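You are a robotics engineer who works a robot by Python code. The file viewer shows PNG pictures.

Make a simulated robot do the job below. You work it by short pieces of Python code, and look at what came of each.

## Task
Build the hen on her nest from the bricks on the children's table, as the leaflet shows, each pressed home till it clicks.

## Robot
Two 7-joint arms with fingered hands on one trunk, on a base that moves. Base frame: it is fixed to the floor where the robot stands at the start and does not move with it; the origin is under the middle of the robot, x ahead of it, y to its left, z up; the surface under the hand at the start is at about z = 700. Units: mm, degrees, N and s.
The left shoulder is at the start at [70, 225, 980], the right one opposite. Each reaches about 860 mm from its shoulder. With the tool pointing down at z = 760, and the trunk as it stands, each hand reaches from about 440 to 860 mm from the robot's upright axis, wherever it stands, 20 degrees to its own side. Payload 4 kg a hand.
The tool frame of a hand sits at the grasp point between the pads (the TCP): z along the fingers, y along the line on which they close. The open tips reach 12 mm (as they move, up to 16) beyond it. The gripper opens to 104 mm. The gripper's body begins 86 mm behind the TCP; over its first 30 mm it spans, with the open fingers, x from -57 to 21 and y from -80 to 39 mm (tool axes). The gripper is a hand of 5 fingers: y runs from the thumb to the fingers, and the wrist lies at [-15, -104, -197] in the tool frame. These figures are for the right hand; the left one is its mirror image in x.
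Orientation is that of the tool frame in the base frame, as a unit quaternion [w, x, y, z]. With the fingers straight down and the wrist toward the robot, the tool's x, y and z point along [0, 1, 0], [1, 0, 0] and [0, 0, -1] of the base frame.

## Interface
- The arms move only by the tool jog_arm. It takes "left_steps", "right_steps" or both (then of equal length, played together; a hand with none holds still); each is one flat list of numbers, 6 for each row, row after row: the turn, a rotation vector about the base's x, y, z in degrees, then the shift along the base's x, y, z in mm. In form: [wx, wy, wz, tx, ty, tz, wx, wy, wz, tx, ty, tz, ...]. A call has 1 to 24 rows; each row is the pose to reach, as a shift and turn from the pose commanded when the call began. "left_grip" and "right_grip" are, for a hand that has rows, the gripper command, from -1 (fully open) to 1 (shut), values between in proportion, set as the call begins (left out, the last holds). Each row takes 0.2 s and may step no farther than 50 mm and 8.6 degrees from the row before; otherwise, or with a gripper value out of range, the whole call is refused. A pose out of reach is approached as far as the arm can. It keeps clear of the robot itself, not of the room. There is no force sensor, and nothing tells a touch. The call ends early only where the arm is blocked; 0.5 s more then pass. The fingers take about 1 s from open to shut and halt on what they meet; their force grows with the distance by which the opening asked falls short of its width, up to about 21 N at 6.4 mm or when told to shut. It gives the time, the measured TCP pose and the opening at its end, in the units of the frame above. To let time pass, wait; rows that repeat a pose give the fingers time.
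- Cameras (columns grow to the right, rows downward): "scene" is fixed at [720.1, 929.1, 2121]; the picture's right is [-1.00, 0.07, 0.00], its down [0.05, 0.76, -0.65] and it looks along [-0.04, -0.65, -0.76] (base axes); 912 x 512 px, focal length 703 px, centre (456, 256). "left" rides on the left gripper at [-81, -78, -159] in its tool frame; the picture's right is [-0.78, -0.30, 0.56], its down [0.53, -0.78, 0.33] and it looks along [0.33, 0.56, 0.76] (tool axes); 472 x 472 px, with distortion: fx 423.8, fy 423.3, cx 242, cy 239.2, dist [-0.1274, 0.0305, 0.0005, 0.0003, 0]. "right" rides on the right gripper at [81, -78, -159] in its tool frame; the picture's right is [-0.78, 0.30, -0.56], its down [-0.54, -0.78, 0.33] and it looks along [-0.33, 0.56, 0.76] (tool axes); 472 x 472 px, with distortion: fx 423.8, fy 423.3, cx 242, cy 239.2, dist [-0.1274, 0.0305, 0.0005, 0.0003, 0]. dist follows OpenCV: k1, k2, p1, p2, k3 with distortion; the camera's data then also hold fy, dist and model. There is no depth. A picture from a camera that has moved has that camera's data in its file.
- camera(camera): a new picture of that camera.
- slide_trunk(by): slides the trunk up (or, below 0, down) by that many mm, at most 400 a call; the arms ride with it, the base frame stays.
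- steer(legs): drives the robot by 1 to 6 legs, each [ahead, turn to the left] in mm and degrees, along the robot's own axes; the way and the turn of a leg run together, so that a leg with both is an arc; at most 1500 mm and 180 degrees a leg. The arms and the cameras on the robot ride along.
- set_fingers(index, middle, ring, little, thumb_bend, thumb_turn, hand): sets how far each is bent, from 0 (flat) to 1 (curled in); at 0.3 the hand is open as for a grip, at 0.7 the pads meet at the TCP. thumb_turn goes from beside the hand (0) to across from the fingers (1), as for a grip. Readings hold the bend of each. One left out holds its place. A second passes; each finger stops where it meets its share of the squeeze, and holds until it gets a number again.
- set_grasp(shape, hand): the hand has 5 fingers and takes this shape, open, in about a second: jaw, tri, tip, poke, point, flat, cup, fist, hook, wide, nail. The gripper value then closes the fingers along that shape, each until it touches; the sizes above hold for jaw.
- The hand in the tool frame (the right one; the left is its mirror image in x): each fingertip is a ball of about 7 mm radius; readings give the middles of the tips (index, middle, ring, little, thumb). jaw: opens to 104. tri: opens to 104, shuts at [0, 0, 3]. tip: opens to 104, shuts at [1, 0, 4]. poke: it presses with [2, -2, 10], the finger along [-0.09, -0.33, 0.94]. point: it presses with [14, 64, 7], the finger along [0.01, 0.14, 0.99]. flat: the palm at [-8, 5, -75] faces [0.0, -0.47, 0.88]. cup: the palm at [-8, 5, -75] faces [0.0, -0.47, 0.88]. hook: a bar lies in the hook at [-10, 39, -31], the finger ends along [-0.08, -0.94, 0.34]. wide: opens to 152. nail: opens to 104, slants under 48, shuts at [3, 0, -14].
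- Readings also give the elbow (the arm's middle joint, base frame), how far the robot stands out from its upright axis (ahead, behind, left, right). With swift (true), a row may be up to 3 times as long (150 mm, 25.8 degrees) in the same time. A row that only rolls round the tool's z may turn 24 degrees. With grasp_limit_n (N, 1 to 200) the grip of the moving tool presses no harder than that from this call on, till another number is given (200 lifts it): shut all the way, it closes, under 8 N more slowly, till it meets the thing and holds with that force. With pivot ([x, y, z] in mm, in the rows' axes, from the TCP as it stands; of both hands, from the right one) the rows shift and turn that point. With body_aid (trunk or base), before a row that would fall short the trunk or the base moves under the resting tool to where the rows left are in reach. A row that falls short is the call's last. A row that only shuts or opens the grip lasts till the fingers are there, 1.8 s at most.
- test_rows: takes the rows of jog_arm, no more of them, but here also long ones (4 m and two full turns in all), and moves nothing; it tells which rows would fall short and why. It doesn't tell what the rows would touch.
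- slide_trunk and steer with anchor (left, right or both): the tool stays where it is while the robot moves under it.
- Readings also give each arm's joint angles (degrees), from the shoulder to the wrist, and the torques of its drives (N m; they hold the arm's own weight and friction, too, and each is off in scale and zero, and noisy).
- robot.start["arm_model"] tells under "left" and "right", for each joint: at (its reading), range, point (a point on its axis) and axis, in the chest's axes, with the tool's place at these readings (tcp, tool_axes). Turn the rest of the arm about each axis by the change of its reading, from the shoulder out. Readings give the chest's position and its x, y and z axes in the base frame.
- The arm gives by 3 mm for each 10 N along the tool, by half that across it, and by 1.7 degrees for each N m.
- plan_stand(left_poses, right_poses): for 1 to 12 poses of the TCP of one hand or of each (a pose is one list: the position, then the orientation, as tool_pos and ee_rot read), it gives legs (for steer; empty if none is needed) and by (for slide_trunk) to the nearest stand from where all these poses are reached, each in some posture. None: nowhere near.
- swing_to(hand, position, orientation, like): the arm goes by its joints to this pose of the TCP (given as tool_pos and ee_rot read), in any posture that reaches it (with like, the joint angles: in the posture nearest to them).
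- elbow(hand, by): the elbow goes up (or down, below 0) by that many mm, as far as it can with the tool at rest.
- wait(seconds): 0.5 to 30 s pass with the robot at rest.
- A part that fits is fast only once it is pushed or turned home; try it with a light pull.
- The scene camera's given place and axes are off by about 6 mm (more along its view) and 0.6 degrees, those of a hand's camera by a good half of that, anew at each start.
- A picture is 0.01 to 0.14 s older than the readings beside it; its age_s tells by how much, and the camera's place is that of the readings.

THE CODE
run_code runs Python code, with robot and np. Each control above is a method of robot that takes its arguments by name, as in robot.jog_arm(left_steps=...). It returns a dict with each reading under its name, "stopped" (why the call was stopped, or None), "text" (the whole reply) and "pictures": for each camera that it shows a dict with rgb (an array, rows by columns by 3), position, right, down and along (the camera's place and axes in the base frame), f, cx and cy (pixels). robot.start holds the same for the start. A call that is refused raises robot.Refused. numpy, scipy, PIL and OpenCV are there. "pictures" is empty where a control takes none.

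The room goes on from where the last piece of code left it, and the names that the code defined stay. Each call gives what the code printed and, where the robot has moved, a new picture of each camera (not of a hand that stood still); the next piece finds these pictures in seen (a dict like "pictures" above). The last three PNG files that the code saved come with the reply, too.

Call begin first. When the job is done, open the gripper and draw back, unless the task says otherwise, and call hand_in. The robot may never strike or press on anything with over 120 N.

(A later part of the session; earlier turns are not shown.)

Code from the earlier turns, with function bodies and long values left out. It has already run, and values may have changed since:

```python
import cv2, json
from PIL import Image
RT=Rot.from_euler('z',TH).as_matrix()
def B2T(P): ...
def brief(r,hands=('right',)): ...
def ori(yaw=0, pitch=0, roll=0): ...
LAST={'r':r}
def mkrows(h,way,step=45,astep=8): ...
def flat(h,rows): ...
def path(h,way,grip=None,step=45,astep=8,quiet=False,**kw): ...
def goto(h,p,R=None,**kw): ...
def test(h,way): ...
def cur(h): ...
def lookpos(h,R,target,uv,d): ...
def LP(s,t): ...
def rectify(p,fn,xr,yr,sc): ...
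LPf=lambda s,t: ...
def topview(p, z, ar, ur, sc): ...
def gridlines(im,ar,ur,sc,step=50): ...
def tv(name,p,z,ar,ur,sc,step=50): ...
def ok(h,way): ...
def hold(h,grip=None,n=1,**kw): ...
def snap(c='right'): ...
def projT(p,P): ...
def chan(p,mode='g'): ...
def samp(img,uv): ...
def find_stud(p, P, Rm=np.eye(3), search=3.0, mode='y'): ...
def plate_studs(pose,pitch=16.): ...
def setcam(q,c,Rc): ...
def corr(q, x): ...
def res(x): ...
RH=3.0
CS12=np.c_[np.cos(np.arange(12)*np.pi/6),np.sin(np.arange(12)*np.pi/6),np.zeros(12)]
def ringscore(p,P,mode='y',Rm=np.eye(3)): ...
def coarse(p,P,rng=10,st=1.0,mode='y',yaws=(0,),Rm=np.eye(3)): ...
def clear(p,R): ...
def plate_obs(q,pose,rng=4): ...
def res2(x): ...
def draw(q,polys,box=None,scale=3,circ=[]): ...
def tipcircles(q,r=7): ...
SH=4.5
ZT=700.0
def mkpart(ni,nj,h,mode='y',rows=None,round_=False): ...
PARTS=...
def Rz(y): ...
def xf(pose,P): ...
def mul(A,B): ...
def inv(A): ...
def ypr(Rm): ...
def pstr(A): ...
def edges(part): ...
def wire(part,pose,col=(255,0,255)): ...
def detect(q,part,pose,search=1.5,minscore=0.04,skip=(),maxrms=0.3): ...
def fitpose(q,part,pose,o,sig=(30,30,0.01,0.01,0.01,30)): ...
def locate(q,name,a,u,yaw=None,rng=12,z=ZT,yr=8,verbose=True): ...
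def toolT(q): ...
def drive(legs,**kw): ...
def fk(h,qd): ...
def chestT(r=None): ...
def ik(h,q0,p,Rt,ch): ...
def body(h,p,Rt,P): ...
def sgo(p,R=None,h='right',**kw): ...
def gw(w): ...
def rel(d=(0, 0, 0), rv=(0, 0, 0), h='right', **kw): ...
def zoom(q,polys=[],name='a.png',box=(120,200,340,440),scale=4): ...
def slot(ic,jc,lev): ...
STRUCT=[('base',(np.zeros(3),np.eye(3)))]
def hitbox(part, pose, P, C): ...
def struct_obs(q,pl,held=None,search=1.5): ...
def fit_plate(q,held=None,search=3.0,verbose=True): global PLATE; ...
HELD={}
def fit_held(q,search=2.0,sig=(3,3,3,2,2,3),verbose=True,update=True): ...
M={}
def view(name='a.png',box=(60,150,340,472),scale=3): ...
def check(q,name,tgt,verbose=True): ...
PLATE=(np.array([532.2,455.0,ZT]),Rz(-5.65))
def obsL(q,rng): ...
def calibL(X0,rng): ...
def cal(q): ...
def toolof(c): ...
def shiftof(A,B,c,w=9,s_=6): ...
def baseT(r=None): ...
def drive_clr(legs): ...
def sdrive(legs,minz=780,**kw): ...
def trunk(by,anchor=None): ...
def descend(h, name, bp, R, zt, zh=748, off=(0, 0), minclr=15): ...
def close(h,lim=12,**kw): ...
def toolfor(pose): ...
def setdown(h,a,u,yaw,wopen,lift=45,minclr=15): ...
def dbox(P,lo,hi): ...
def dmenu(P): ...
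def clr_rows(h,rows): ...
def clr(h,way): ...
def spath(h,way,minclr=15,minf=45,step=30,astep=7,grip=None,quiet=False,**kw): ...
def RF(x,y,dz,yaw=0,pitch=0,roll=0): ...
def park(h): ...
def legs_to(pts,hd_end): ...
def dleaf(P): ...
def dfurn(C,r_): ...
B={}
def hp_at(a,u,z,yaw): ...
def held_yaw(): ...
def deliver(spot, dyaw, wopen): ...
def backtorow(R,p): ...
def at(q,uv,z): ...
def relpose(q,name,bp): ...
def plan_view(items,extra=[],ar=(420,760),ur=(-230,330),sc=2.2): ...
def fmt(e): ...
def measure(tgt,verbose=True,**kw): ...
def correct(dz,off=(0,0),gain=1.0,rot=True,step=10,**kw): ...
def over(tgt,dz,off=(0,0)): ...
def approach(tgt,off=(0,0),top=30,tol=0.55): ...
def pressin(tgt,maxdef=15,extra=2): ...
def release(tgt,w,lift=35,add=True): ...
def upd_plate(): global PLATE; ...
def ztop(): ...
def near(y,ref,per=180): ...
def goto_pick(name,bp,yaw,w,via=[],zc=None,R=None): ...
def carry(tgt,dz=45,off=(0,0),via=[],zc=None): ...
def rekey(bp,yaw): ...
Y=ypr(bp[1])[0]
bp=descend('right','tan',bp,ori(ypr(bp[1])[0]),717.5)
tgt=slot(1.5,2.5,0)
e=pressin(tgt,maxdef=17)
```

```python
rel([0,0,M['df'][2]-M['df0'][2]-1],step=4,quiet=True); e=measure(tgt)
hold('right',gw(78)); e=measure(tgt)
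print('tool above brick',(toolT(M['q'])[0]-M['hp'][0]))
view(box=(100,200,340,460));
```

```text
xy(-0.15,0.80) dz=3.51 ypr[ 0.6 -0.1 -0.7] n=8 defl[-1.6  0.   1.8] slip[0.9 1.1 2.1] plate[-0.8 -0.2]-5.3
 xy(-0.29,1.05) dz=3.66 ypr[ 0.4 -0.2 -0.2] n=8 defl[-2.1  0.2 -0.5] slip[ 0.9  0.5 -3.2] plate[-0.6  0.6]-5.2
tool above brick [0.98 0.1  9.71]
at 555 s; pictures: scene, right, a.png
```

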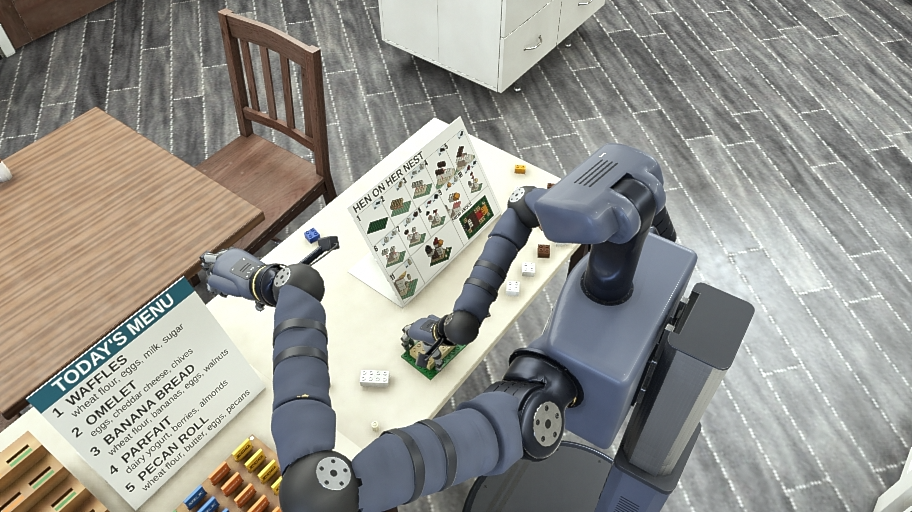

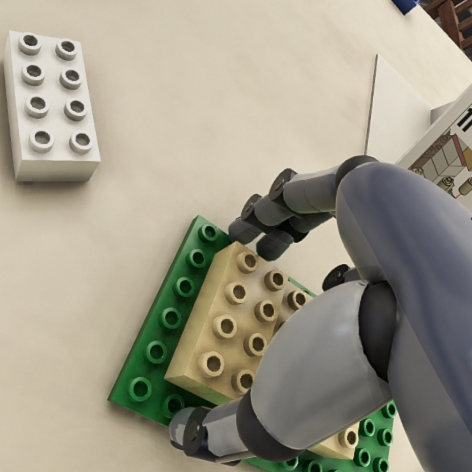

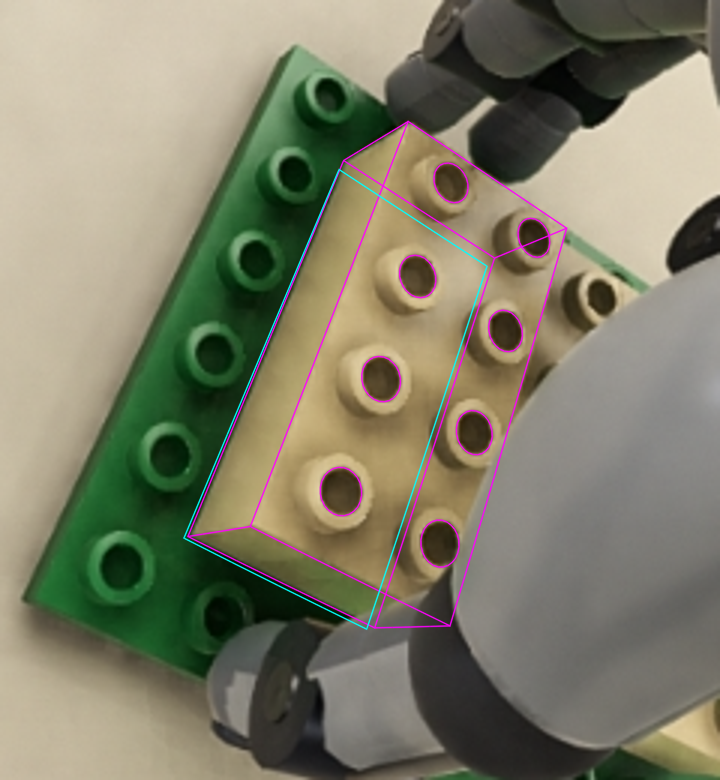

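```python
d=M['hp'][0]+[0,0,18]-toolT(M['q'])[0]; rel(d,step=4,quiet=True)
q=cal(snap()); HELD['pose']=mul(inv(toolT(q)),(M['hp'][0],M['hp'][1])); measure(tgt,search=3)
hold('right',1,grasp_limit_n=15); e=measure(tgt,search=3); M['df0']=M['df'].copy()
def seat(tgt,tol=0.33,tries=10,bias=(0,0),zin=3.4):
    h=HELD.get('hand','right'); e=M['e']
    for k in range(tries):
        lat=np.hypot(*e[0][:2]); yw=ypr(e[1])[0]; ext=max(PARTS[HELD['name']]['ni'],PARTS[HELD['name']]['nj'])*8-8
        good=lat<tol and abs(np.radians(yw))*ext<0.25
        if good and e[0][2]<zin: print(' centred'); return True
        load=M['df'][2]-M['df0'][2]
        if good: dz=-max(0.8,min(2,e[0][2]-3.0))
        elif e[0][2]>4.3: dz=-(e[0][2]-4.2)
        else: dz=0.3-load if load<0.3 else load-0.3
        if not good and e[0][2]<=4.3: dz=float(np.clip(load-0.2,-0.6,2))
        d=M['T'][1]@np.r_[(np.array(bias)-e[0][:2])*(0.3 if good else 0.9),0]+[0,0,dz]
        rel(d,[0,0,0 if abs(yw)<0.25 else -0.8*yw],h=h,quiet=True); e=measure(tgt)
    return False
seat(tgt,bias=(0,-0.15))
```

```text
xy(-0.51,1.01) dz=3.90 ypr[ 0.2  0.1 -0.5] n=8 defl[-1.2  0.1 -1. ] slip[-0.7 -0.4 -0.3] plate[-0.8 -0.1]-5.2
 xy(0.19,-0.40) dz=3.35 ypr[ 0.1  0.3 -1.2] n=8 defl[-1.1 -0.  -1.1] slip[-0.7  1.7  0.6] plate[-0.   0.3]-5.6
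 xy(0.17,-0.25) dz=3.35 ypr[ 0.1  0.2 -0.8] n=8 defl[-1.8 -0.2 -0.7] slip[ 0.1  0.  -0. ] plate[-0.7  0.3]-5.3
 centred
at 558 s; pictures: scene, right
```

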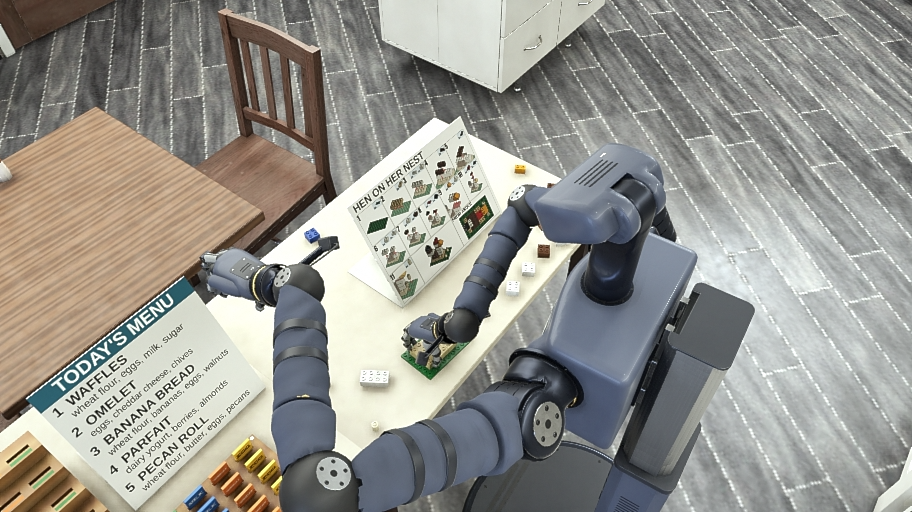

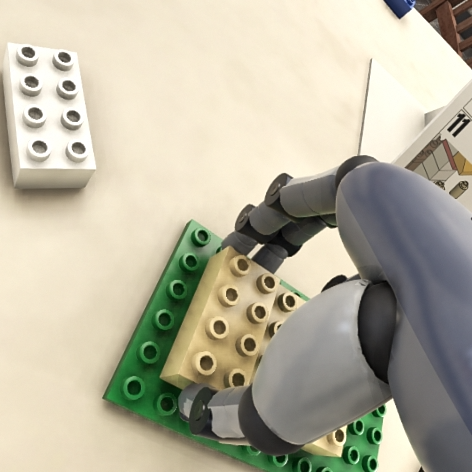

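```python
def pressin(tgt,maxdef=14,extra=2,maxlat=0.6):
    h=HELD.get('hand','right'); hold(h,1,grasp_limit_n=200); done=0; z0=HELD['pose'][0][2]
    while True:
        rel([0,0,-2],h=h,quiet=True); e=measure(tgt)
        if e[0][2]<0.45: done+=1
        if done>extra or M['df'][2]-M['df0'][2]>maxdef: break
        if not done and (np.hypot(*e[0][:2])>maxlat or z0-HELD['pose'][0][2]>3.5): print(' off-centre or slipping'); break
    return e
e=pressin(tgt,maxdef=15)
if e[0][2]<0.45:
    release(tgt,80,lift=50); upd_plate()
    q=M['q']; B['w24']=locate(q,'w24',592,612,rng=12)
```

```text
xy(0.13,-0.38) dz=3.17 ypr[ 0.   0.3 -1.4] n=7 defl[-1.5 -0.1  0.9] slip[-0.4 -0.3 -0.1] plate[-0.7  0.2]-5.3
 xy(0.09,-0.21) dz=3.11 ypr[ 0.   0.1 -1.2] n=7 defl[-1.3 -0.1  2.6] slip[ 0.1 -0.2 -0.4] plate[-0.7  0. ]-5.3
 xy(0.26,-0.43) dz=2.67 ypr[ 0.  -0.1 -1.6] n=7 defl[-1.2  0.2  4.1] slip[-0.3  0.2 -0.1] plate[-0.5  0.3]-5.3
 xy(0.43,-0.63) dz=2.19 ypr[ 0.1 -0.4 -2.6] n=8 defl[-0.8  0.4  4.8] slip[-0.5 -0.  -0.2] plate[-0.4  0.3]-5.4
 off-centre or slipping
at 560 s; pictures: scene
```

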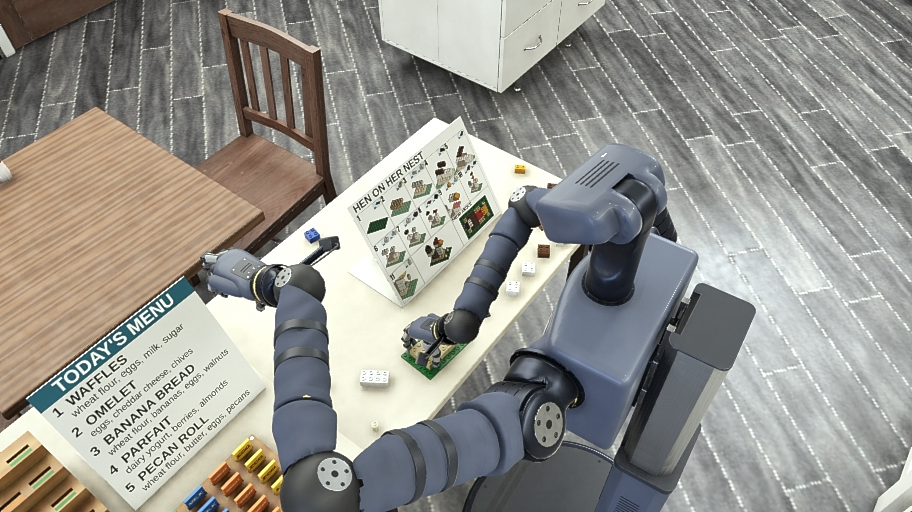

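```python
def pressin(tgt,maxdef=14,extra=2,maxlat=0.6):
    h=HELD.get('hand','right'); hold(h,1,grasp_limit_n=200); done=0; z0=HELD['pose'][0][2]
    while True:
        rel([0,0,-2],h=h,quiet=True); e=measure(tgt)
        if e[0][2]<0.45: done+=1
        if done>extra or M['df'][2]-M['df0'][2]>maxdef: break
        if not done and ((e[0][2]>3.0 and np.hypot(*e[0][:2])>maxlat) or z0-HELD['pose'][0][2]>3.5): print(' off-centre or slipping'); break
    return e
e=pressin(tgt,maxdef=15)
if e[0][2]<0.45:
    release(tgt,80,lift=50); upd_plate()
    q=M['q']; B['w24']=locate(q,'w24',592,612,rng=12)
```

```text
xy(0.47,-0.64) dz=1.59 ypr[ 0.1 -0.4 -4.4] n=8 defl[-0.6  0.3  5.3] slip[-0.4 -0.3 -0.3] plate[-0.6 -0.2]-5.3
 xy(0.36,-0.66) dz=0.69 ypr[ 0.1 -0.3 -4.9] n=8 defl[0.2 0.  7. ] slip[-0.1 -0.3 -0.4] plate[-0.  -0.5]-5.3
 xy(0.73,-1.05) dz=-0.22 ypr[ 0.1 -0.4 -4. ] n=8 defl[ 0.2 -0.2  8.4] slip[-0.3  0.2  0.2] plate[-0.2 -0.6]-5.3
 xy(0.69,-0.94) dz=-0.76 ypr[ 0.2 -0.4 -1.8] n=8 defl[ 0.  -0.   9.1] slip[ 0.3  0.1 -0. ] plate[-0.1 -0.1]-5.3
 xy(0.75,-0.94) dz=-1.13 ypr[ 0.3 -0.5 -0.8] n=8 defl[-0.3  0.7 11.4] slip[-0.2 -0.1 -0.1] plate[-0.6  0.5]-5.3
 plate [531.96 454.64 700.65] ypr[-5.3   0.18 -0.06] n=17 rms=0.11
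 tan n=8 rms=0.03 free [ 0.08 -0.16 -0.21] ypr[ 0.17 -0.09 -0.25] | on studs rms=0.04 [-0.01 -0.02 -0.04] ypr[ 0.14  0.   -0.08]
w24 [593.87 613.56 700.  ] ypr[123.89  -0.     0.  ] n=8/8 rms=0.04 sc=0.55
at 567 s; pictures: scene, right
```

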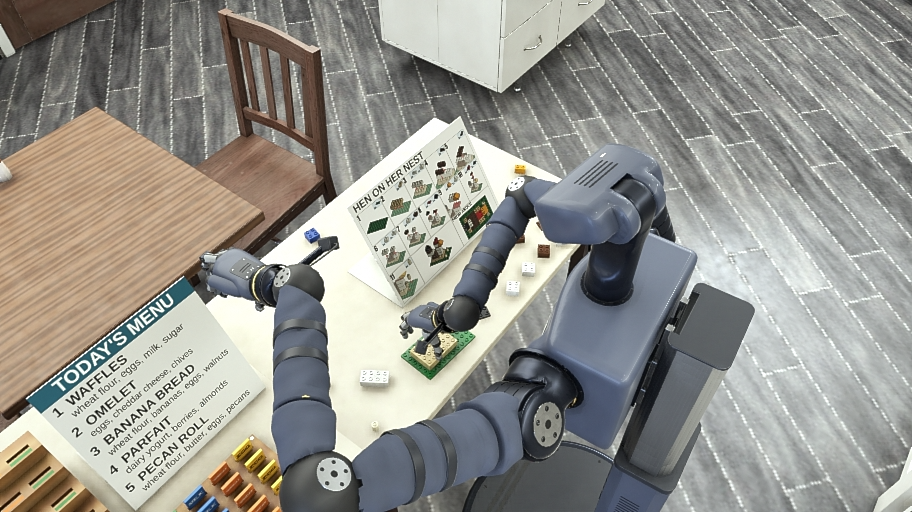

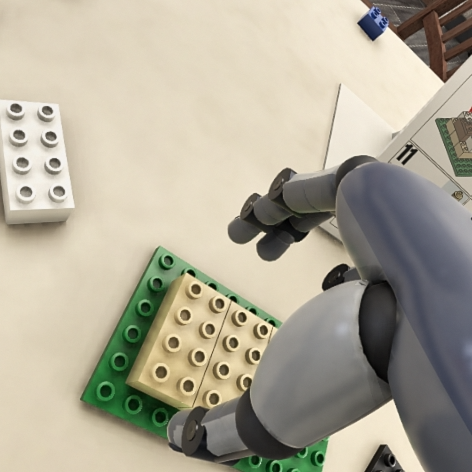

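```python
def handmask(q):
    if '_mask' in q: return q['_mask']
    m=np.zeros((472,472),np.uint8)
    if q.get('hand')=='right' and 'tips' in q:
        p,Rt=toolof(q); tips=[projT(q,p+B2T(Rt@q['tips'][k]))[0] for k in range(5)]; tx,ty=tips[4]
        nail=q['tips'][4][2]<-5
        dx=12 if nail else 0
        cv2.fillPoly(m,[np.array([(250+dx,400),(253+dx,375),(262+dx,350),(277+dx,325),(298+dx,303),(325,288),(340,270),(335,180),(360,155),(472,200),(472,472),(250,472)],np.int32)],1)
        if nail: cv2.circle(m,(int(tx),int(ty)),20,1,-1); cv2.rectangle(m,(int(tx-20),int(ty)),(270,472),1,-1); cv2.circle(m,(int(tips[0][0]),int(tips[0][1])),16,1,-1); cv2.fillPoly(m,[np.array([(275,300),(290,285),(295,240),(340,240),(340,290),(290,325),(275,320)],np.int32)],1)
        else: cv2.fillPoly(m,[np.array([(tx-20,ty-10),(tx-8,ty-20),(tx+14,ty-17),(tx+20,ty-11),(262,ty-15),(262,ty+60),(tx-20,ty+40)],np.int32)],1)
    q['_mask']=m; return m
def detect(q,part,pose,search=1.5,minscore=0.04,skip=(),maxrms=0.25):
    o=[]; m=handmask(q); ring=(CS12@pose[1].T)*3.9
    for k,X in enumerate(xf(pose,part['studs'])):
        if k in skip: continue
        d=find_stud(q,X,pose[1],search,part['mode'])
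        if d and d['score']>minscore and d['rms']<maxrms and abs(d['r']-RH)<0.4:
            uv=np.clip(np.round(projT(q,X+ring)-projT(q,X)+d['uv']).astype(int),0,471)
            if not m[uv[:,1],uv[:,0]].any(): o.append((k,d['uv']))
    return o
ZC_=3.3
def eray(zc=ZC_):
    e=M['e']; C=xf(inv(M['T']),B2T(M['q']['position'])); P=e[0]+[0,0,PARTS[HELD['name']]['h']+SH]; d=P-C
    return (e[0]+d*(zc-e[0][2])/d[2])[:2]
def seat(tgt,tol=0.36,tries=6,bias=(0,0)):
    h=HELD.get('hand','right'); e=M['e']; ext=max(PARTS[HELD['name']]['ni'],PARTS[HELD['name']]['nj'])*8-8
    for k in range(tries):
        for m in range(6):   # down to light contact
            z0=e[0][2]; st=float(np.clip(z0-3.0,1.2,2.2)); rel([0,0,-st],h=h,quiet=True); e=measure(tgt)
            if z0-e[0][2]<0.45 and e[0][2]<4.6: break
        er=eray(); yw=ypr(e[1])[0]; print('  contact error',er,round(yw,2))
        if e[0][2]<2.0 or (np.hypot(*er)<tol and abs(np.radians(yw))*ext<0.3): return True
        load=max(0.8,M['df'][2]-M['df0'][2]); b=e[0][:2]-er
        rel([0,0,load+1.0],h=h,quiet=True); e=measure(tgt)
        for m in range(4):
            er=e[0][:2]-b-np.array(bias); yw=ypr(e[1])[0]
            if np.hypot(*er)<0.3 and abs(np.radians(yw))*ext<0.25: break
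            rel(M['T'][1]@np.r_[-0.8*er,0]+[0,0,0.3 if e[0][2]<3.9 else 0],[0,0,0 if abs(yw)<0.25 else -0.8*yw],h=h,quiet=True); e=measure(tgt)
    return False
def approach(tgt,off=(0,0),top=30,tol=0.45):
    measure(tgt)
    if np.any(off):
        correct(top,off); e=measure(tgt)
        if np.linalg.norm(e[0][:2]-off)>1.0: correct(top,off,0.8); measure(tgt)
    correct(12,off,step=6); measure(tgt)
    correct(6.5,np.array(off)*0.1,0.9,step=4); e=measure(tgt)
    for k in range(4):
        if np.hypot(*e[0][:2])<tol and abs(ypr(e[1])[0])<0.8: break
        correct(6,(0,0),0.7,step=4); e=measure(tgt)
    M['df0']=M['df'].copy()
    return seat(tgt)
bp=B['w24']
for Y in (123.9,-56.1):
    way=[([560,560,800],ori(Y/2)),([594,613,765],ori(Y)),([594,613,717],ori(Y))]
    print(Y,clr('right',way),test('right',way)[:260])
```

```text
123.9 ((114.5, 18, 18, 19), (89.0, 3, 17)) every row is in reach
right fingertips at the last pose, as now bent (base frame): [[846.0, 129.0, 712.0], [864.0, 127.0, 713.0], [873.0, 71.0, 772.0], [885.0, 69.0, 778.0], [844.0, 33.0, 713.0]]
-56.1 ((125.4, 6, 0, 9), (68.7, 15, 8)) every row is in reach
right fingertips at the last pose, as now bent (base frame): [[853.0, 33.0, 712.0], [835.0, 34.0, 713.0], [825.0, 91.0, 772.0], [813.0, 93.0, 778.0], [855.0, 128.0, 713.0]]
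at 567 s; pictures: scene
```

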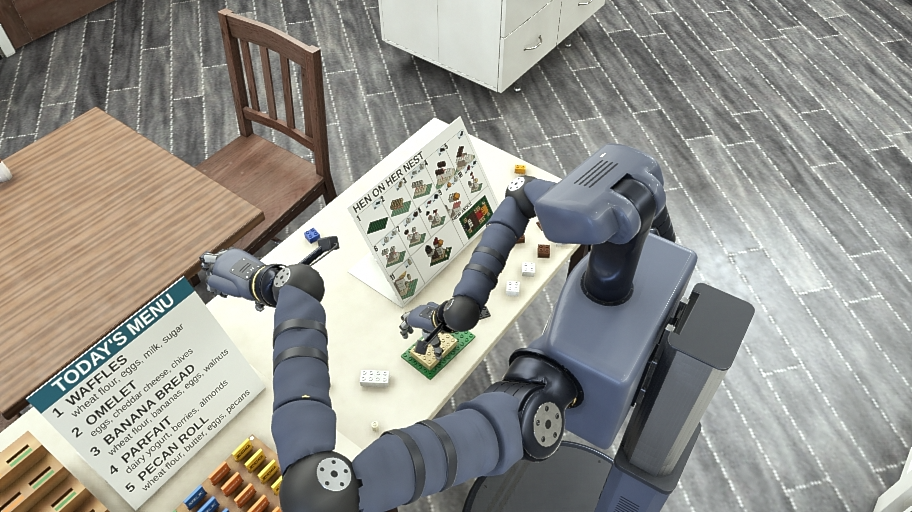

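```python
bp=rekey(bp,-56.1)
bp=goto_pick('w24',bp,-56.1,54)
bp=descend('right','w24',bp,ori(ypr(bp[1])[0]),717.5); close('right',15); brief(LAST['r'])
tgt=slot(4.5,2.5,3)
carry(tgt,40)
okk=approach(tgt); print(okk)
```

```text
w24 [594.01 613.33 700.  ] ypr[-56.08  -0.    -0.  ] n=8/8 rms=0.11 sc=0.52
w24 [594.31 614.24 700.  ] ypr[-56.05   0.     0.  ] n=8/8 rms=0.07 sc=0.51
w24 [594.43 614.84 700.  ] ypr[-56.09   0.    -0.  ] n=6/8 rms=0.06 sc=0.39
 last correction [ 1.14 -0.3  -4.76]
w24 [594.49 613.94 700.  ] ypr[-56.03   0.     0.  ] n=6/8 rms=0.05 sc=0.38
 tool-brick [ 0.51 -0.16 17.22]
 held n=[0, 1, 2, 3, 4, 5] rms=0.02 moved in hand [-1.52  1.87  0.54] [0.23 0.32 1.61]
 width 28.6 brick [593.13 615.72 700.09] ypr[-54.43   0.31  -0.12] tips [[8.4, 19.6, 3.8], [-8.9, 19.0, 4.4], [0.2, -25.3, 3.1]]
t=574.6 stop=None base=[407.7, 306.5, -36.2] chestz=1184.4
 right: T[595.3 614.  716.4] ypr=[-56.   -0.2   0.2] w=28.6 q=[54.2, -15.5, -92.0, 52.4, 30.6, -101.4, 133.5]
 xy(-0.50,0.46) dz=38.65 ypr[ 0.1  0.8 -1.1] n=6 defl[-0.6  1.  -0.8] slip[ 0.2  0.7 -0.1] plate[0.4 0.6]-5.2
 xy(-0.54,-1.72) dz=11.55 ypr[0.4 0.3 0.8] n=6 defl[-1.7 -0.8 -1.2] slip[ 0.2 -0.2  0.1] plate[-0.2  0.7]-5.3
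 xy(1.14,0.25) dz=6.70 ypr[-0.  -0.2  0.5] n=6 defl[-0.4 -0.3 -0.6] slip[0.  0.1 0. ] plate[0.  0.9]-5.3
 xy(0.51,0.80) dz=6.38 ypr[-0.  -0.2 -0.2] n=6 defl[-1.  -0.1 -0.7] slip[ 0. -0. -0.] plate[-0.8  0.3]-5.4
 xy(0.07,-0.29) dz=5.89 ypr[-0.   0.2  0.2] n=6 defl[-1.1 -0.3 -0.6] slip[ 0. -0. -0.] plate[-0.9  0.7]-5.3
 xy(-0.70,-0.44) dz=3.99 ypr[-1.2 -0.4  0.1] n=5 defl[-1.6 -0.8 -0.8] slip[ 0.2 -0.3 -0.1] plate[-0.9  0.5]-5.4
 xy(-0.77,-0.34) dz=4.09 ypr[-1.2 -0.4 -0.3] n=5 defl[-1.4 -0.6  0.1] slip[-0.1 -0.1 -0.3] plate[-0.8  0.6]-5.4
  contact error [-0.4  -0.75] -1.23
 xy(0.28,-0.26) dz=4.48 ypr[ 0.3 -0.4  0.8] n=6 defl[-1.7  0.7 -0.5] slip[-0.   0.2  0.4] plate[-1.9  1.9]-6.0
 xy(0.54,-0.49) dz=4.36 ypr[ 0.4 -0.5  0.6] n=6 defl[-0.7  0.5 -0.3] slip[-0.2  0.1  0.2] plate[-1.5  2.3]-6.0
 xy(0.11,0.28) dz=4.31 ypr[ 0.4 -0.5  0.9] n=6 defl[-0.4 -1.1 -1.5] slip[ 0. -0.  0.] plate[-1.5  0.7]-6.1
 xy(-0.70,1.35) dz=5.21 ypr[ 0.1 -0.3  1. ] n=6 defl[-0.   0.1  0.2] slip[ 0.1 -0.1 -0.1] plate[-0.9  1. ]-6.0
 xy(-0.46,0.06) dz=5.18 ypr[ 0.1 -0.4  0.9] n=6 defl[-0.6 -1.5 -0.2] slip[-0.  0.  0.] plate[-1.3 -0.1]-6.0
 xy(-0.01,-0.05) dz=3.61 ypr[-0.1 -0.5  0.1] n=6 defl[-0.3 -0.2  1. ] slip[-0.1 -0.  -0.4] plate[-1.6  1.2]-6.1
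 xy(0.03,-0.18) dz=3.33 ypr[-0.1 -0.4 -0.1] n=6 defl[-0.3 -0.2  2. ] slip[-0.2  0.   0.1] plate[-1.6  1.2]-6.1
  contact error [ 0.05 -0.19] -0.11
True
at 586 s; pictures: scene, right
```

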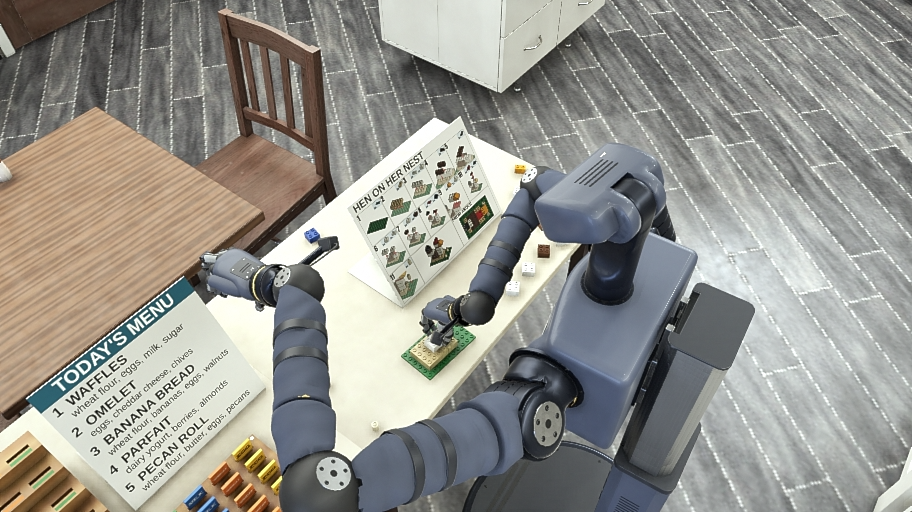

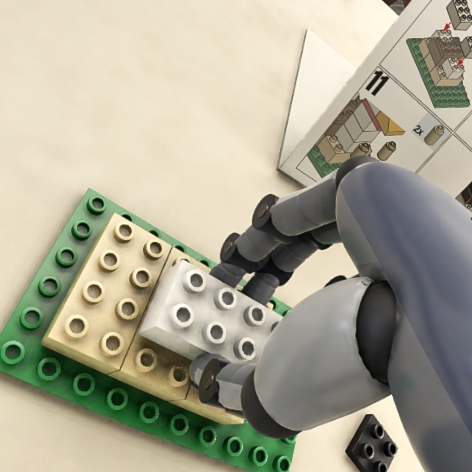

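```python
upd_plate()
e=pressin(tgt,maxdef=15)
if e[0][2]<0.45:
    release(tgt,50,lift=45); upd_plate()
    bp=rekey(B['w22b'],near(ypr(B['w22b'][1])[0],0,90)); Y=ypr(bp[1])[0]
    bp=goto_pick('w22',bp,Y,54)
    bp=descend('right','w22',bp,ori(ypr(bp[1])[0]),717.5); close('right',15)
    tgt=slot(1.5,2.5,3)
    carry(tgt,45,(0,2))
    okk=approach(tgt,(0,2)); print(okk)
```

```text
xy(-0.17,-0.10) dz=3.33 ypr[-0.1 -0.1 -0.2] n=6 defl[ 0.4 -0.4  3.6] slip[-0.5 -0.  -0.3] plate[ 0.8 -0.9]-6.1
 xy(-0.18,0.15) dz=3.31 ypr[-0.  -0.2 -0.2] n=6 defl[ 0.5 -0.1  5.1] slip[-0.1 -0.1 -0.6] plate[ 0.8 -1. ]-6.1
 xy(-0.14,-0.04) dz=3.07 ypr[-0.1 -0.2 -0.4] n=6 defl[-0.5 -0.6  6.8] slip[-0.2  0.1  0. ] plate[-0.2 -1.4]-6.0
 xy(-0.15,0.12) dz=2.94 ypr[-0.1 -0.5 -0.6] n=5 defl[-0.5 -0.4  8.3] slip[-0.  -0.  -0.5] plate[-0.2 -1.4]-6.0
 xy(-0.10,-0.13) dz=1.61 ypr[-0.1 -0.3 -3. ] n=5 defl[0.1 0.7 8. ] slip[-0.6 -0.2 -0.1] plate[ 0.1 -0.6]-6.1
 xy(-0.08,-0.08) dz=1.45 ypr[-0.  -0.3 -2.6] n=5 defl[-0.1 -0.1  9. ] slip[ 0.5  0.3 -0.6] plate[ 0.2 -1.1]-6.1
 xy(0.02,-0.11) dz=1.42 ypr[-0.  -0.4 -2.6] n=5 defl[-0.  -0.1 10.9] slip[-0.   0.1 -0.1] plate[ 0.3 -1. ]-6.1
 xy(-0.15,0.04) dz=1.55 ypr[-0.  -0.2 -2.5] n=6 defl[-0.1  0.1 12.7] slip[-0.1 -0.1 -0.3] plate[ 0.3 -1. ]-6.0
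 xy(0.06,-0.30) dz=1.09 ypr[-0.1 -0.1 -2.8] n=6 defl[-0.7  0.7 15. ] slip[-0.5  0.1  0.2] plate[-0.5 -0.6]-6.1
at 591 s; pictures: scene, right
```

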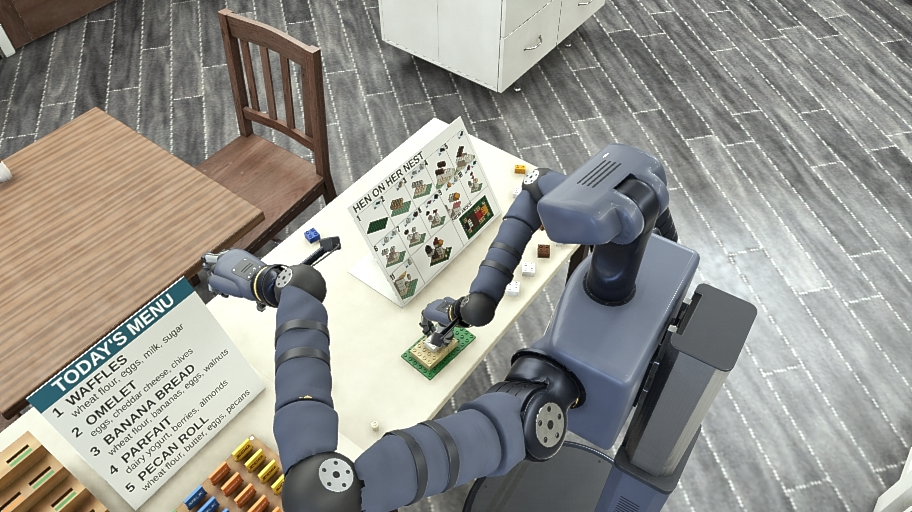

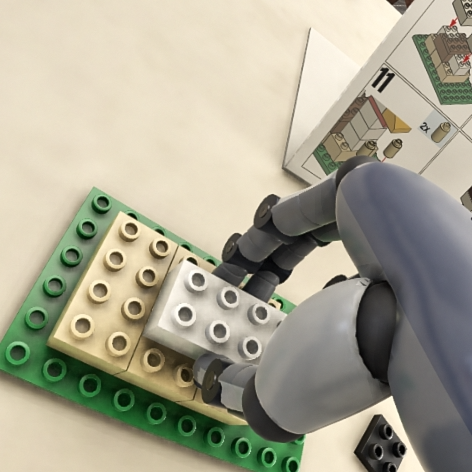

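```python
release(tgt,50,lift=32,add=False); upd_plate()
def top_press(ic,jc,ztopface,depth=12,yaw=0,dx=0,shape=None,step=2,watch=None):
    # closed fingertips on the studs at plate place (ic,jc); ztopface = level (in plate units) of the face pressed
    global PLATE
    h='right'; Y=ypr(PLATE[1])[0]+yaw; P=xf(PLATE,slot(ic,jc,ztopface)[0]); zt=P[2]+SH+11.5
    P=P+Rz(Y)@[dx,0,0]
    if cur(h)[2]<zt+10: rel([0,0,zt+10-cur(h)[2]],step=10,quiet=True)
    spath(h,[(np.r_[P[:2],max(zt+10,cur(h)[2])],ori(Y)),(np.r_[P[:2],zt+10],ori(Y))],step=15,quiet=True)
    hold(h,1,grasp_limit_n=200)
    def st():
        q=cal(snap()); pl=fit_plate(q,verbose=False); t=xf(inv(pl),toolT(q)[0])-slot(ic,jc,ztopface)[0]-Rz(yaw)@[dx,0,0]; M.update(q=q,pl=pl); return t,toolT(q)[0]-cur(h)
    t,df=st(); rel(M['pl'][1]@np.r_[-t[:2],0]+[0,0,SH+11.5+4.5-t[2]],step=4,quiet=True); t,df0=st(); z0=t[2]; c0=cur(h)[2]; out=[]
    while True:
        rel([0,0,-step],quiet=True); t,df=st(); load=(t[2]-z0)-(cur(h)[2]-c0); out.append(f"{t[2]-SH-11.5:.1f}/{load:.1f}")
        if load>depth or len(out)>22: break
    print(' press (height/give):',' '.join(out),'xy',t[:2].round(1),'tips',np.array(LAST['r']['right_fingertips'])[[0,1,4]].tolist())
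    M['pq']=M['q']
    rel([0,0,load+3],step=4,quiet=True)
top_press(5.5,2.5,6,depth=12)
hold('right',gw(60)); rel([0,0,15],quiet=True)
check(cal(snap()),'w24',tgt)
Image.fromarray(np.hstack([zoom(M['pq'],[],None,(120,200,330,440),3),zoom(M['q'],wire(PARTS['w24'],M['T']),None,(80,200,290,440),3)])).save('a.png')
```

```text
plate [530.22 454.64 700.81] ypr[-5.92  0.09  0.  ] n=20 rms=0.13
 w24 n=8 rms=0.02 free [ 0.18 -0.35  0.98] ypr[-0.07 -0.2  -2.95] | on studs rms=0.05 [-0.   -0.04  1.38] ypr[ 0.02 -0.15 -2.61]
 press (height/give): 2.7/-0.1 1.6/0.8 1.4/2.6 1.4/4.6 0.8/6.0 -0.5/6.7 -0.7/8.5 -0.8/10.3 -0.9/12.3 xy [1.9 1.4] tips [[7.1, 1.7, 3.3], [-8.6, 0.0, 2.2], [-0.2, -1.0, 1.0]]
 plate [530.67 453.69 700.32] ypr[-5.92  0.13  0.03] n=23 rms=0.11
 w24 n=8 rms=0.04 free [-0.13  0.03  0.21] ypr[-0.11  1.52  0.04] | on studs rms=0.04 [-0.02 -0.    0.12] ypr[-0.1   1.35  0.03]
at 607 s; pictures: scene, right, a.png
```

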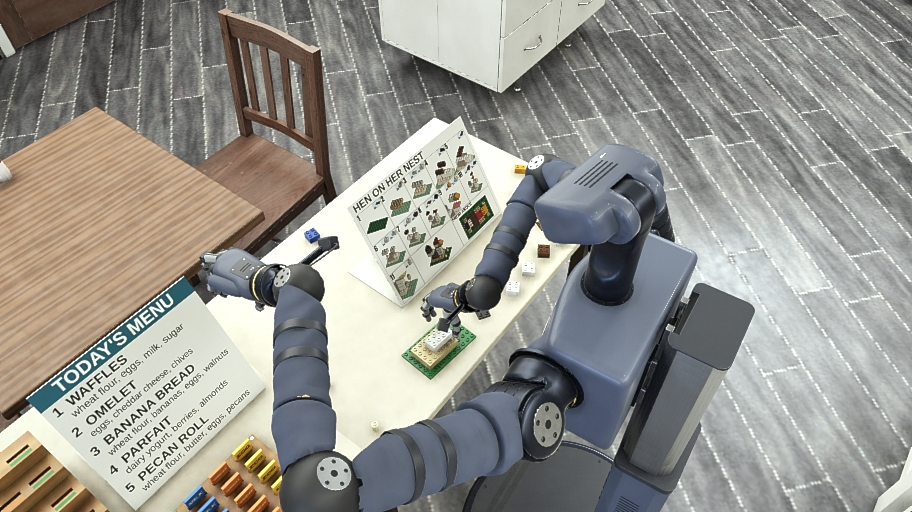

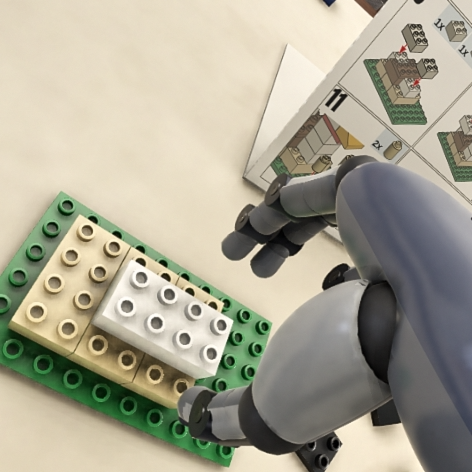

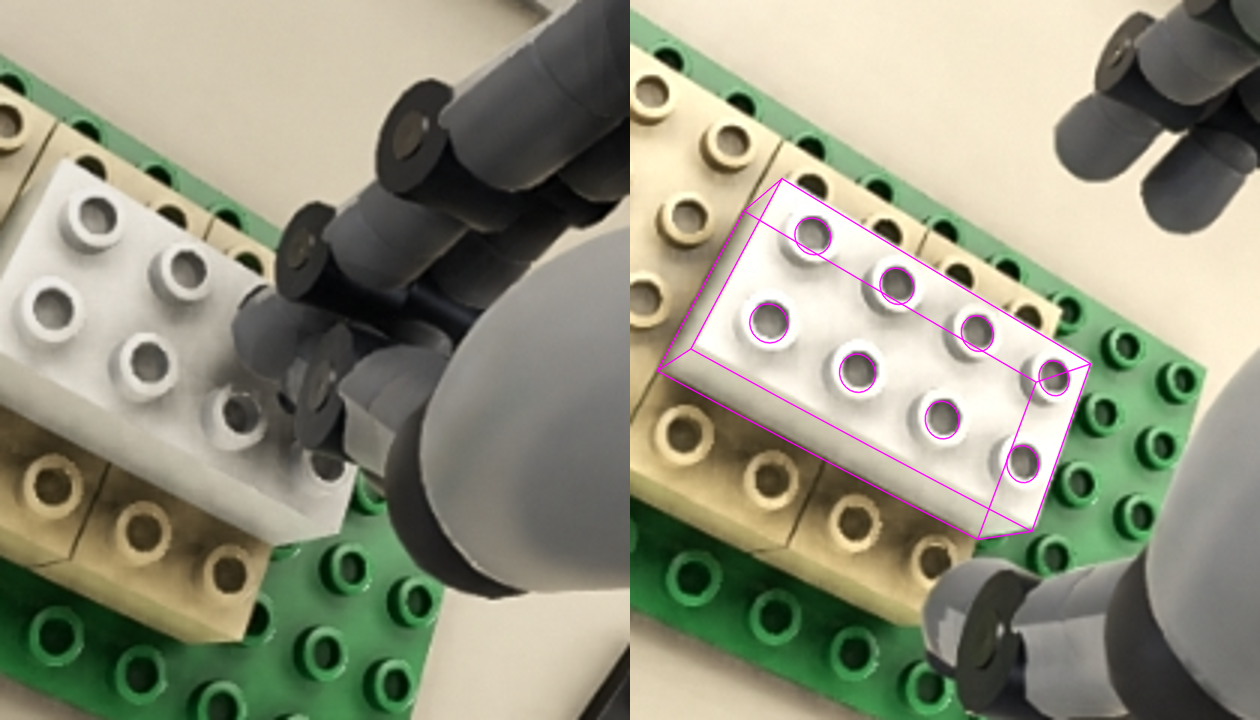

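```python
top_press(4.5,2.5,6,depth=13,dx=-8)
hold('right',gw(60)); rel([0,0,15],quiet=True)
check(cal(snap()),'w24',tgt);
```

```text
plate: too few studs 0
plate: too few studs 0
plate: too few studs 0
plate: too few studs 0
plate: too few studs 0
plate: too few studs 0
plate: too few studs 0
plate: too few studs 0
 press (height/give): 2.9/0.1 0.8/0.0 -0.9/0.3 -1.7/1.5 -3.6/1.6 -4.7/2.5 -4.9/4.4 -5.5/5.7 -4.9/8.4 -4.6/10.7 -5.5/11.7 -5.6/13.6 xy [0.6 1. ] tips [[6.0, -1.9, 2.5], [-9.2, -7.9, -3.3], [-0.9, 9.8, -2.9]]
plate: too few studs 0
Traceback (most recent call last):
  File "code85", line 4, in <module>
    check(cal(snap()),'w24',tgt);
    ~~~~~^^^^^^^^^^^^^^^^^^^^^^^
  File "code31", line 9, in check
    o=detect(q,part,T,search=3.5); ps,e=fitpose(q,part,T,o,sig=(3,3,3,3,3,3))
                                        ~~~~~~~^^^^^^^^^^^^^^^^^^^^^^^^^^^^^^
  File "code22", line 49, in fitpose
    s_=least_squares(f,np.zeros(6),loss='soft_l1',f_scale=2,x_scale=np.minimum(sig,1))
  File "code22", line 48, in <lambda>
    f=lambda x:np.r_[((projT(q,xf(mk(x),L))-UV)/0.12).ravel(),x/sig]
                       ~~~~~~~~~~~~~~~~~~~~^~~
ValueError: operands could not be broadcast together with shapes (0,2) (0,)
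at 624 s; pictures: scene, right
```

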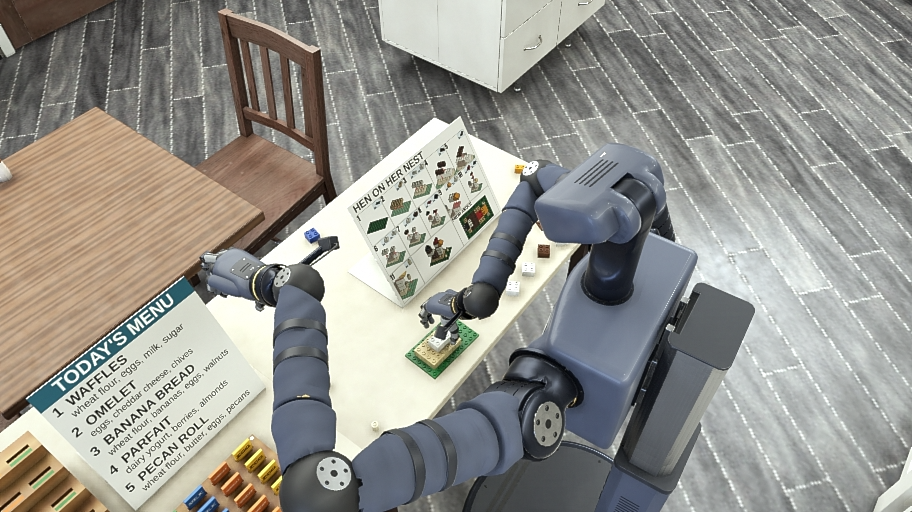

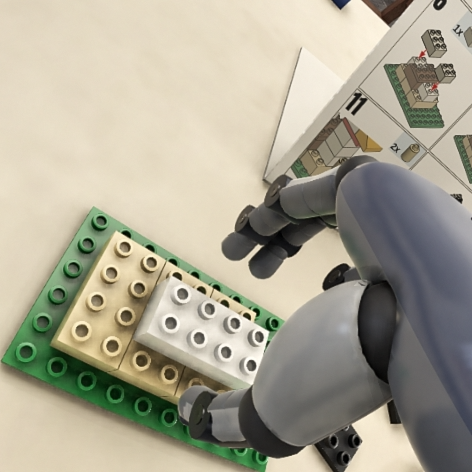

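```python
def find_plate(q,rng=10,yaws=(-4,-2,0,2,4),struct=None):
    global PLATE
    C=B2T(q['position']); st=struct or STRUCT; X=[]; m=handmask(q)
    for n,lp in st:
        P=xf(mul(PLATE,lp),PARTS[n]['studs']); hid=np.zeros(len(P),bool)
        for n2,lp2 in st[1:]: hid|=hitbox(PARTS[n2],mul(PLATE,lp2),P,C)
        X.append(P[~hid])
    X=np.vstack(X); b=coarse(q,X,rng=rng,mode='y',yaws=yaws); c=X.mean(0)
    Rm=Rz(b[2]); PLATE=(Rm@(PLATE[0]-c)+c+b[1],Rm@PLATE[1])
    pl=fit_plate(q); PLATE=(np.r_[pl[0][:2],ZT],Rz(ypr(pl[1])[0])); M.update(q=q,pl=pl); return b[:3]
def wires(pl,col=(255,0,255)):
    out=[]
    for n,lp in STRUCT: out+=wire(PARTS[n],mul(pl,lp),col)[1:2]
    return out
STRUCT.append(('w24',tgt))
q=cal(snap()); print(find_plate(q))
STRUCT.pop(); check(q,'w24',tgt); STRUCT.append(('w24',tgt))
zoom(q,wires(M['pl']),box=(0,190,320,472),scale=2.5);
```

```text
plate [525.15 448.47 701.08] ypr[-4.62  0.61 -0.11] n=24 rms=0.23
(np.float64(0.29378894533057365), array([-4., -7.,  0.]), 2)
 plate [525.3  448.36 700.83] ypr[-4.69  0.1  -0.11] n=17 rms=0.11
 w24 n=7 rms=0.05 free [0.   0.04 0.12] ypr[0.03 1.16 0.07] | on studs rms=0.05 [0.   0.01 0.08] ypr[0.01 1.2  0.03]
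at 624 s; pictures: a.png
```

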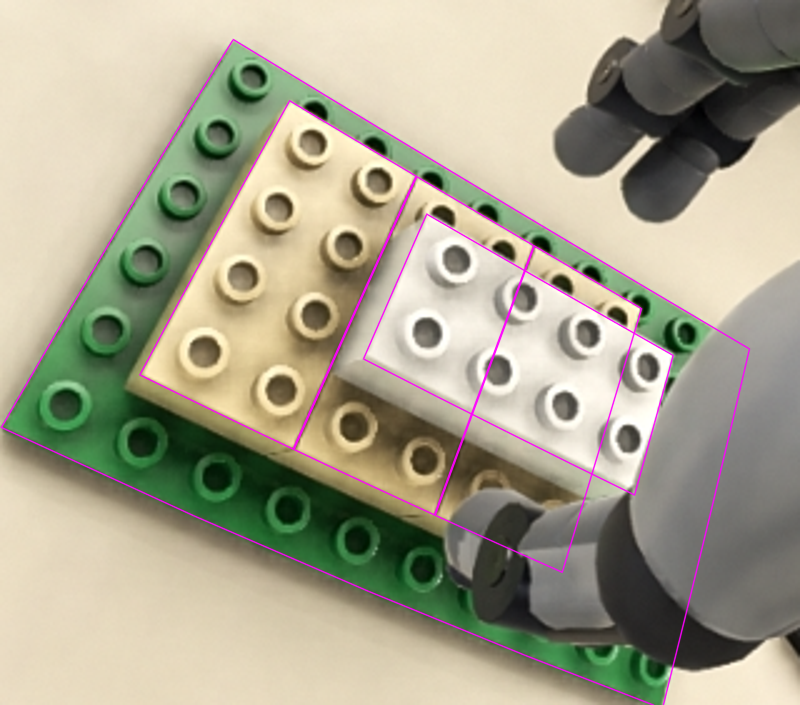

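```python
rel([0,0,15],quiet=True)
r=robot.set_grasp(shape='poke',hand='right'); LAST['r']=r; print(r['right_fingertips'],r['right_bend'],r['right_width'])
TIPK=np.array(r['right_fingertips'][0])
def poke_at(ic,jc,lev,depth=12,yaw=0,pitch=0,roll=0,step=2,zball=None):
    # index fingertip's ball over plate place (ic,jc) of the face at level lev
    global PLATE
    h='right'; R=ori(ypr(PLATE[1])[0]+yaw,pitch,roll); tip=RT.T@R@TIPK; S_=slot(ic,jc,lev)[0]; zb=SH+7
    P=xf(PLATE,S_)+[0,0,zb]-tip
    if cur(h)[2]<P[2]+12: rel([0,0,P[2]+12-cur(h)[2]],step=10,quiet=True)
    spath(h,[(np.r_[P[:2],max(P[2]+12,cur(h)[2])],R),(P+[0,0,10],R)],step=15,quiet=True)
    def st():
        q=cal(snap()); pl=fit_plate(q,verbose=False); tl=toolT(q); t=xf(inv(pl),xf(tl,TIPK))-S_-[0,0,zb]; M.update(q=q,pl=pl); upd_plate(); return t
    t=st(); rel(M['pl'][1]@np.r_[-t[:2],0]+[0,0,4.5-t[2]],step=4,quiet=True); t=st()
    if np.hypot(*t[:2])>0.8: rel(M['pl'][1]@np.r_[-0.8*t[:2],0],quiet=True); t=st()
    z0=t[2]; c0=cur(h)[2]; out=[]; t0=t.copy()
    while True:
        rel([0,0,-step],quiet=True); t=st(); load=(t[2]-z0)-(cur(h)[2]-c0); out.append(f"{t[2]:.1f}/{load:.1f}")
        if load>depth or len(out)>20 or np.hypot(*t[:2])>5: break
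    print(' poke (height/give):',' '.join(out),'xy',t0[:2].round(1),t[:2].round(1),'tip',LAST['r']['right_fingertips'][0])
    M['pq']=M['q']
    rel([0,0,load+2],step=4,quiet=True); rel([0,0,18],step=10,quiet=True)
def recheck(k=-1,q=None):
    it=STRUCT.pop(k) if k==-1 else None
    try: return check(q or cal(snap()),*it)
    finally: STRUCT.append(it)
poke_at(4.5,2.5,6,depth=14)
recheck()
Image.fromarray(np.hstack([zoom(M['pq'],[],None,(120,200,330,440),3),zoom(M['q'],wire(PARTS['w24'],M['T']),None,(80,200,290,440),3)])).save('a.png')
```

```text
[[2.0, 5.0, 4.1], [-8.9, -4.2, -44.1], [-24.9, -6.8, -51.5], [-39.2, -9.0, -55.0], [11.5, 0.6, -38.7]] [0.69, 0.91, 0.92, 0.92, 1.0, 0.94] 0.3
 poke (height/give): 3.2/-0.0 2.0/0.8 -0.2/0.5 -2.5/0.2 -3.9/0.9 -4.7/2.1 -4.9/3.9 -5.4/5.4 -5.3/7.5 -5.5/9.3 -6.2/10.6 -5.9/12.9 -6.3/14.5 xy [0.4 0.4] [3.1 0.4] tip [3.1, -2.1, 1.1]
 plate [528.77 448.24 700.46] ypr[-4.65 -0.02 -0.05] n=24 rms=0.12
 w24 n=4 rms=0.00 free [-0.07 -0.01 -0.06] ypr[-0.03  0.28 -0.23] | on studs rms=0.01 [-0.   -0.   -0.12] ypr[ 0.    0.19 -0.17]
at 637 s; pictures: scene, right, a.png
```

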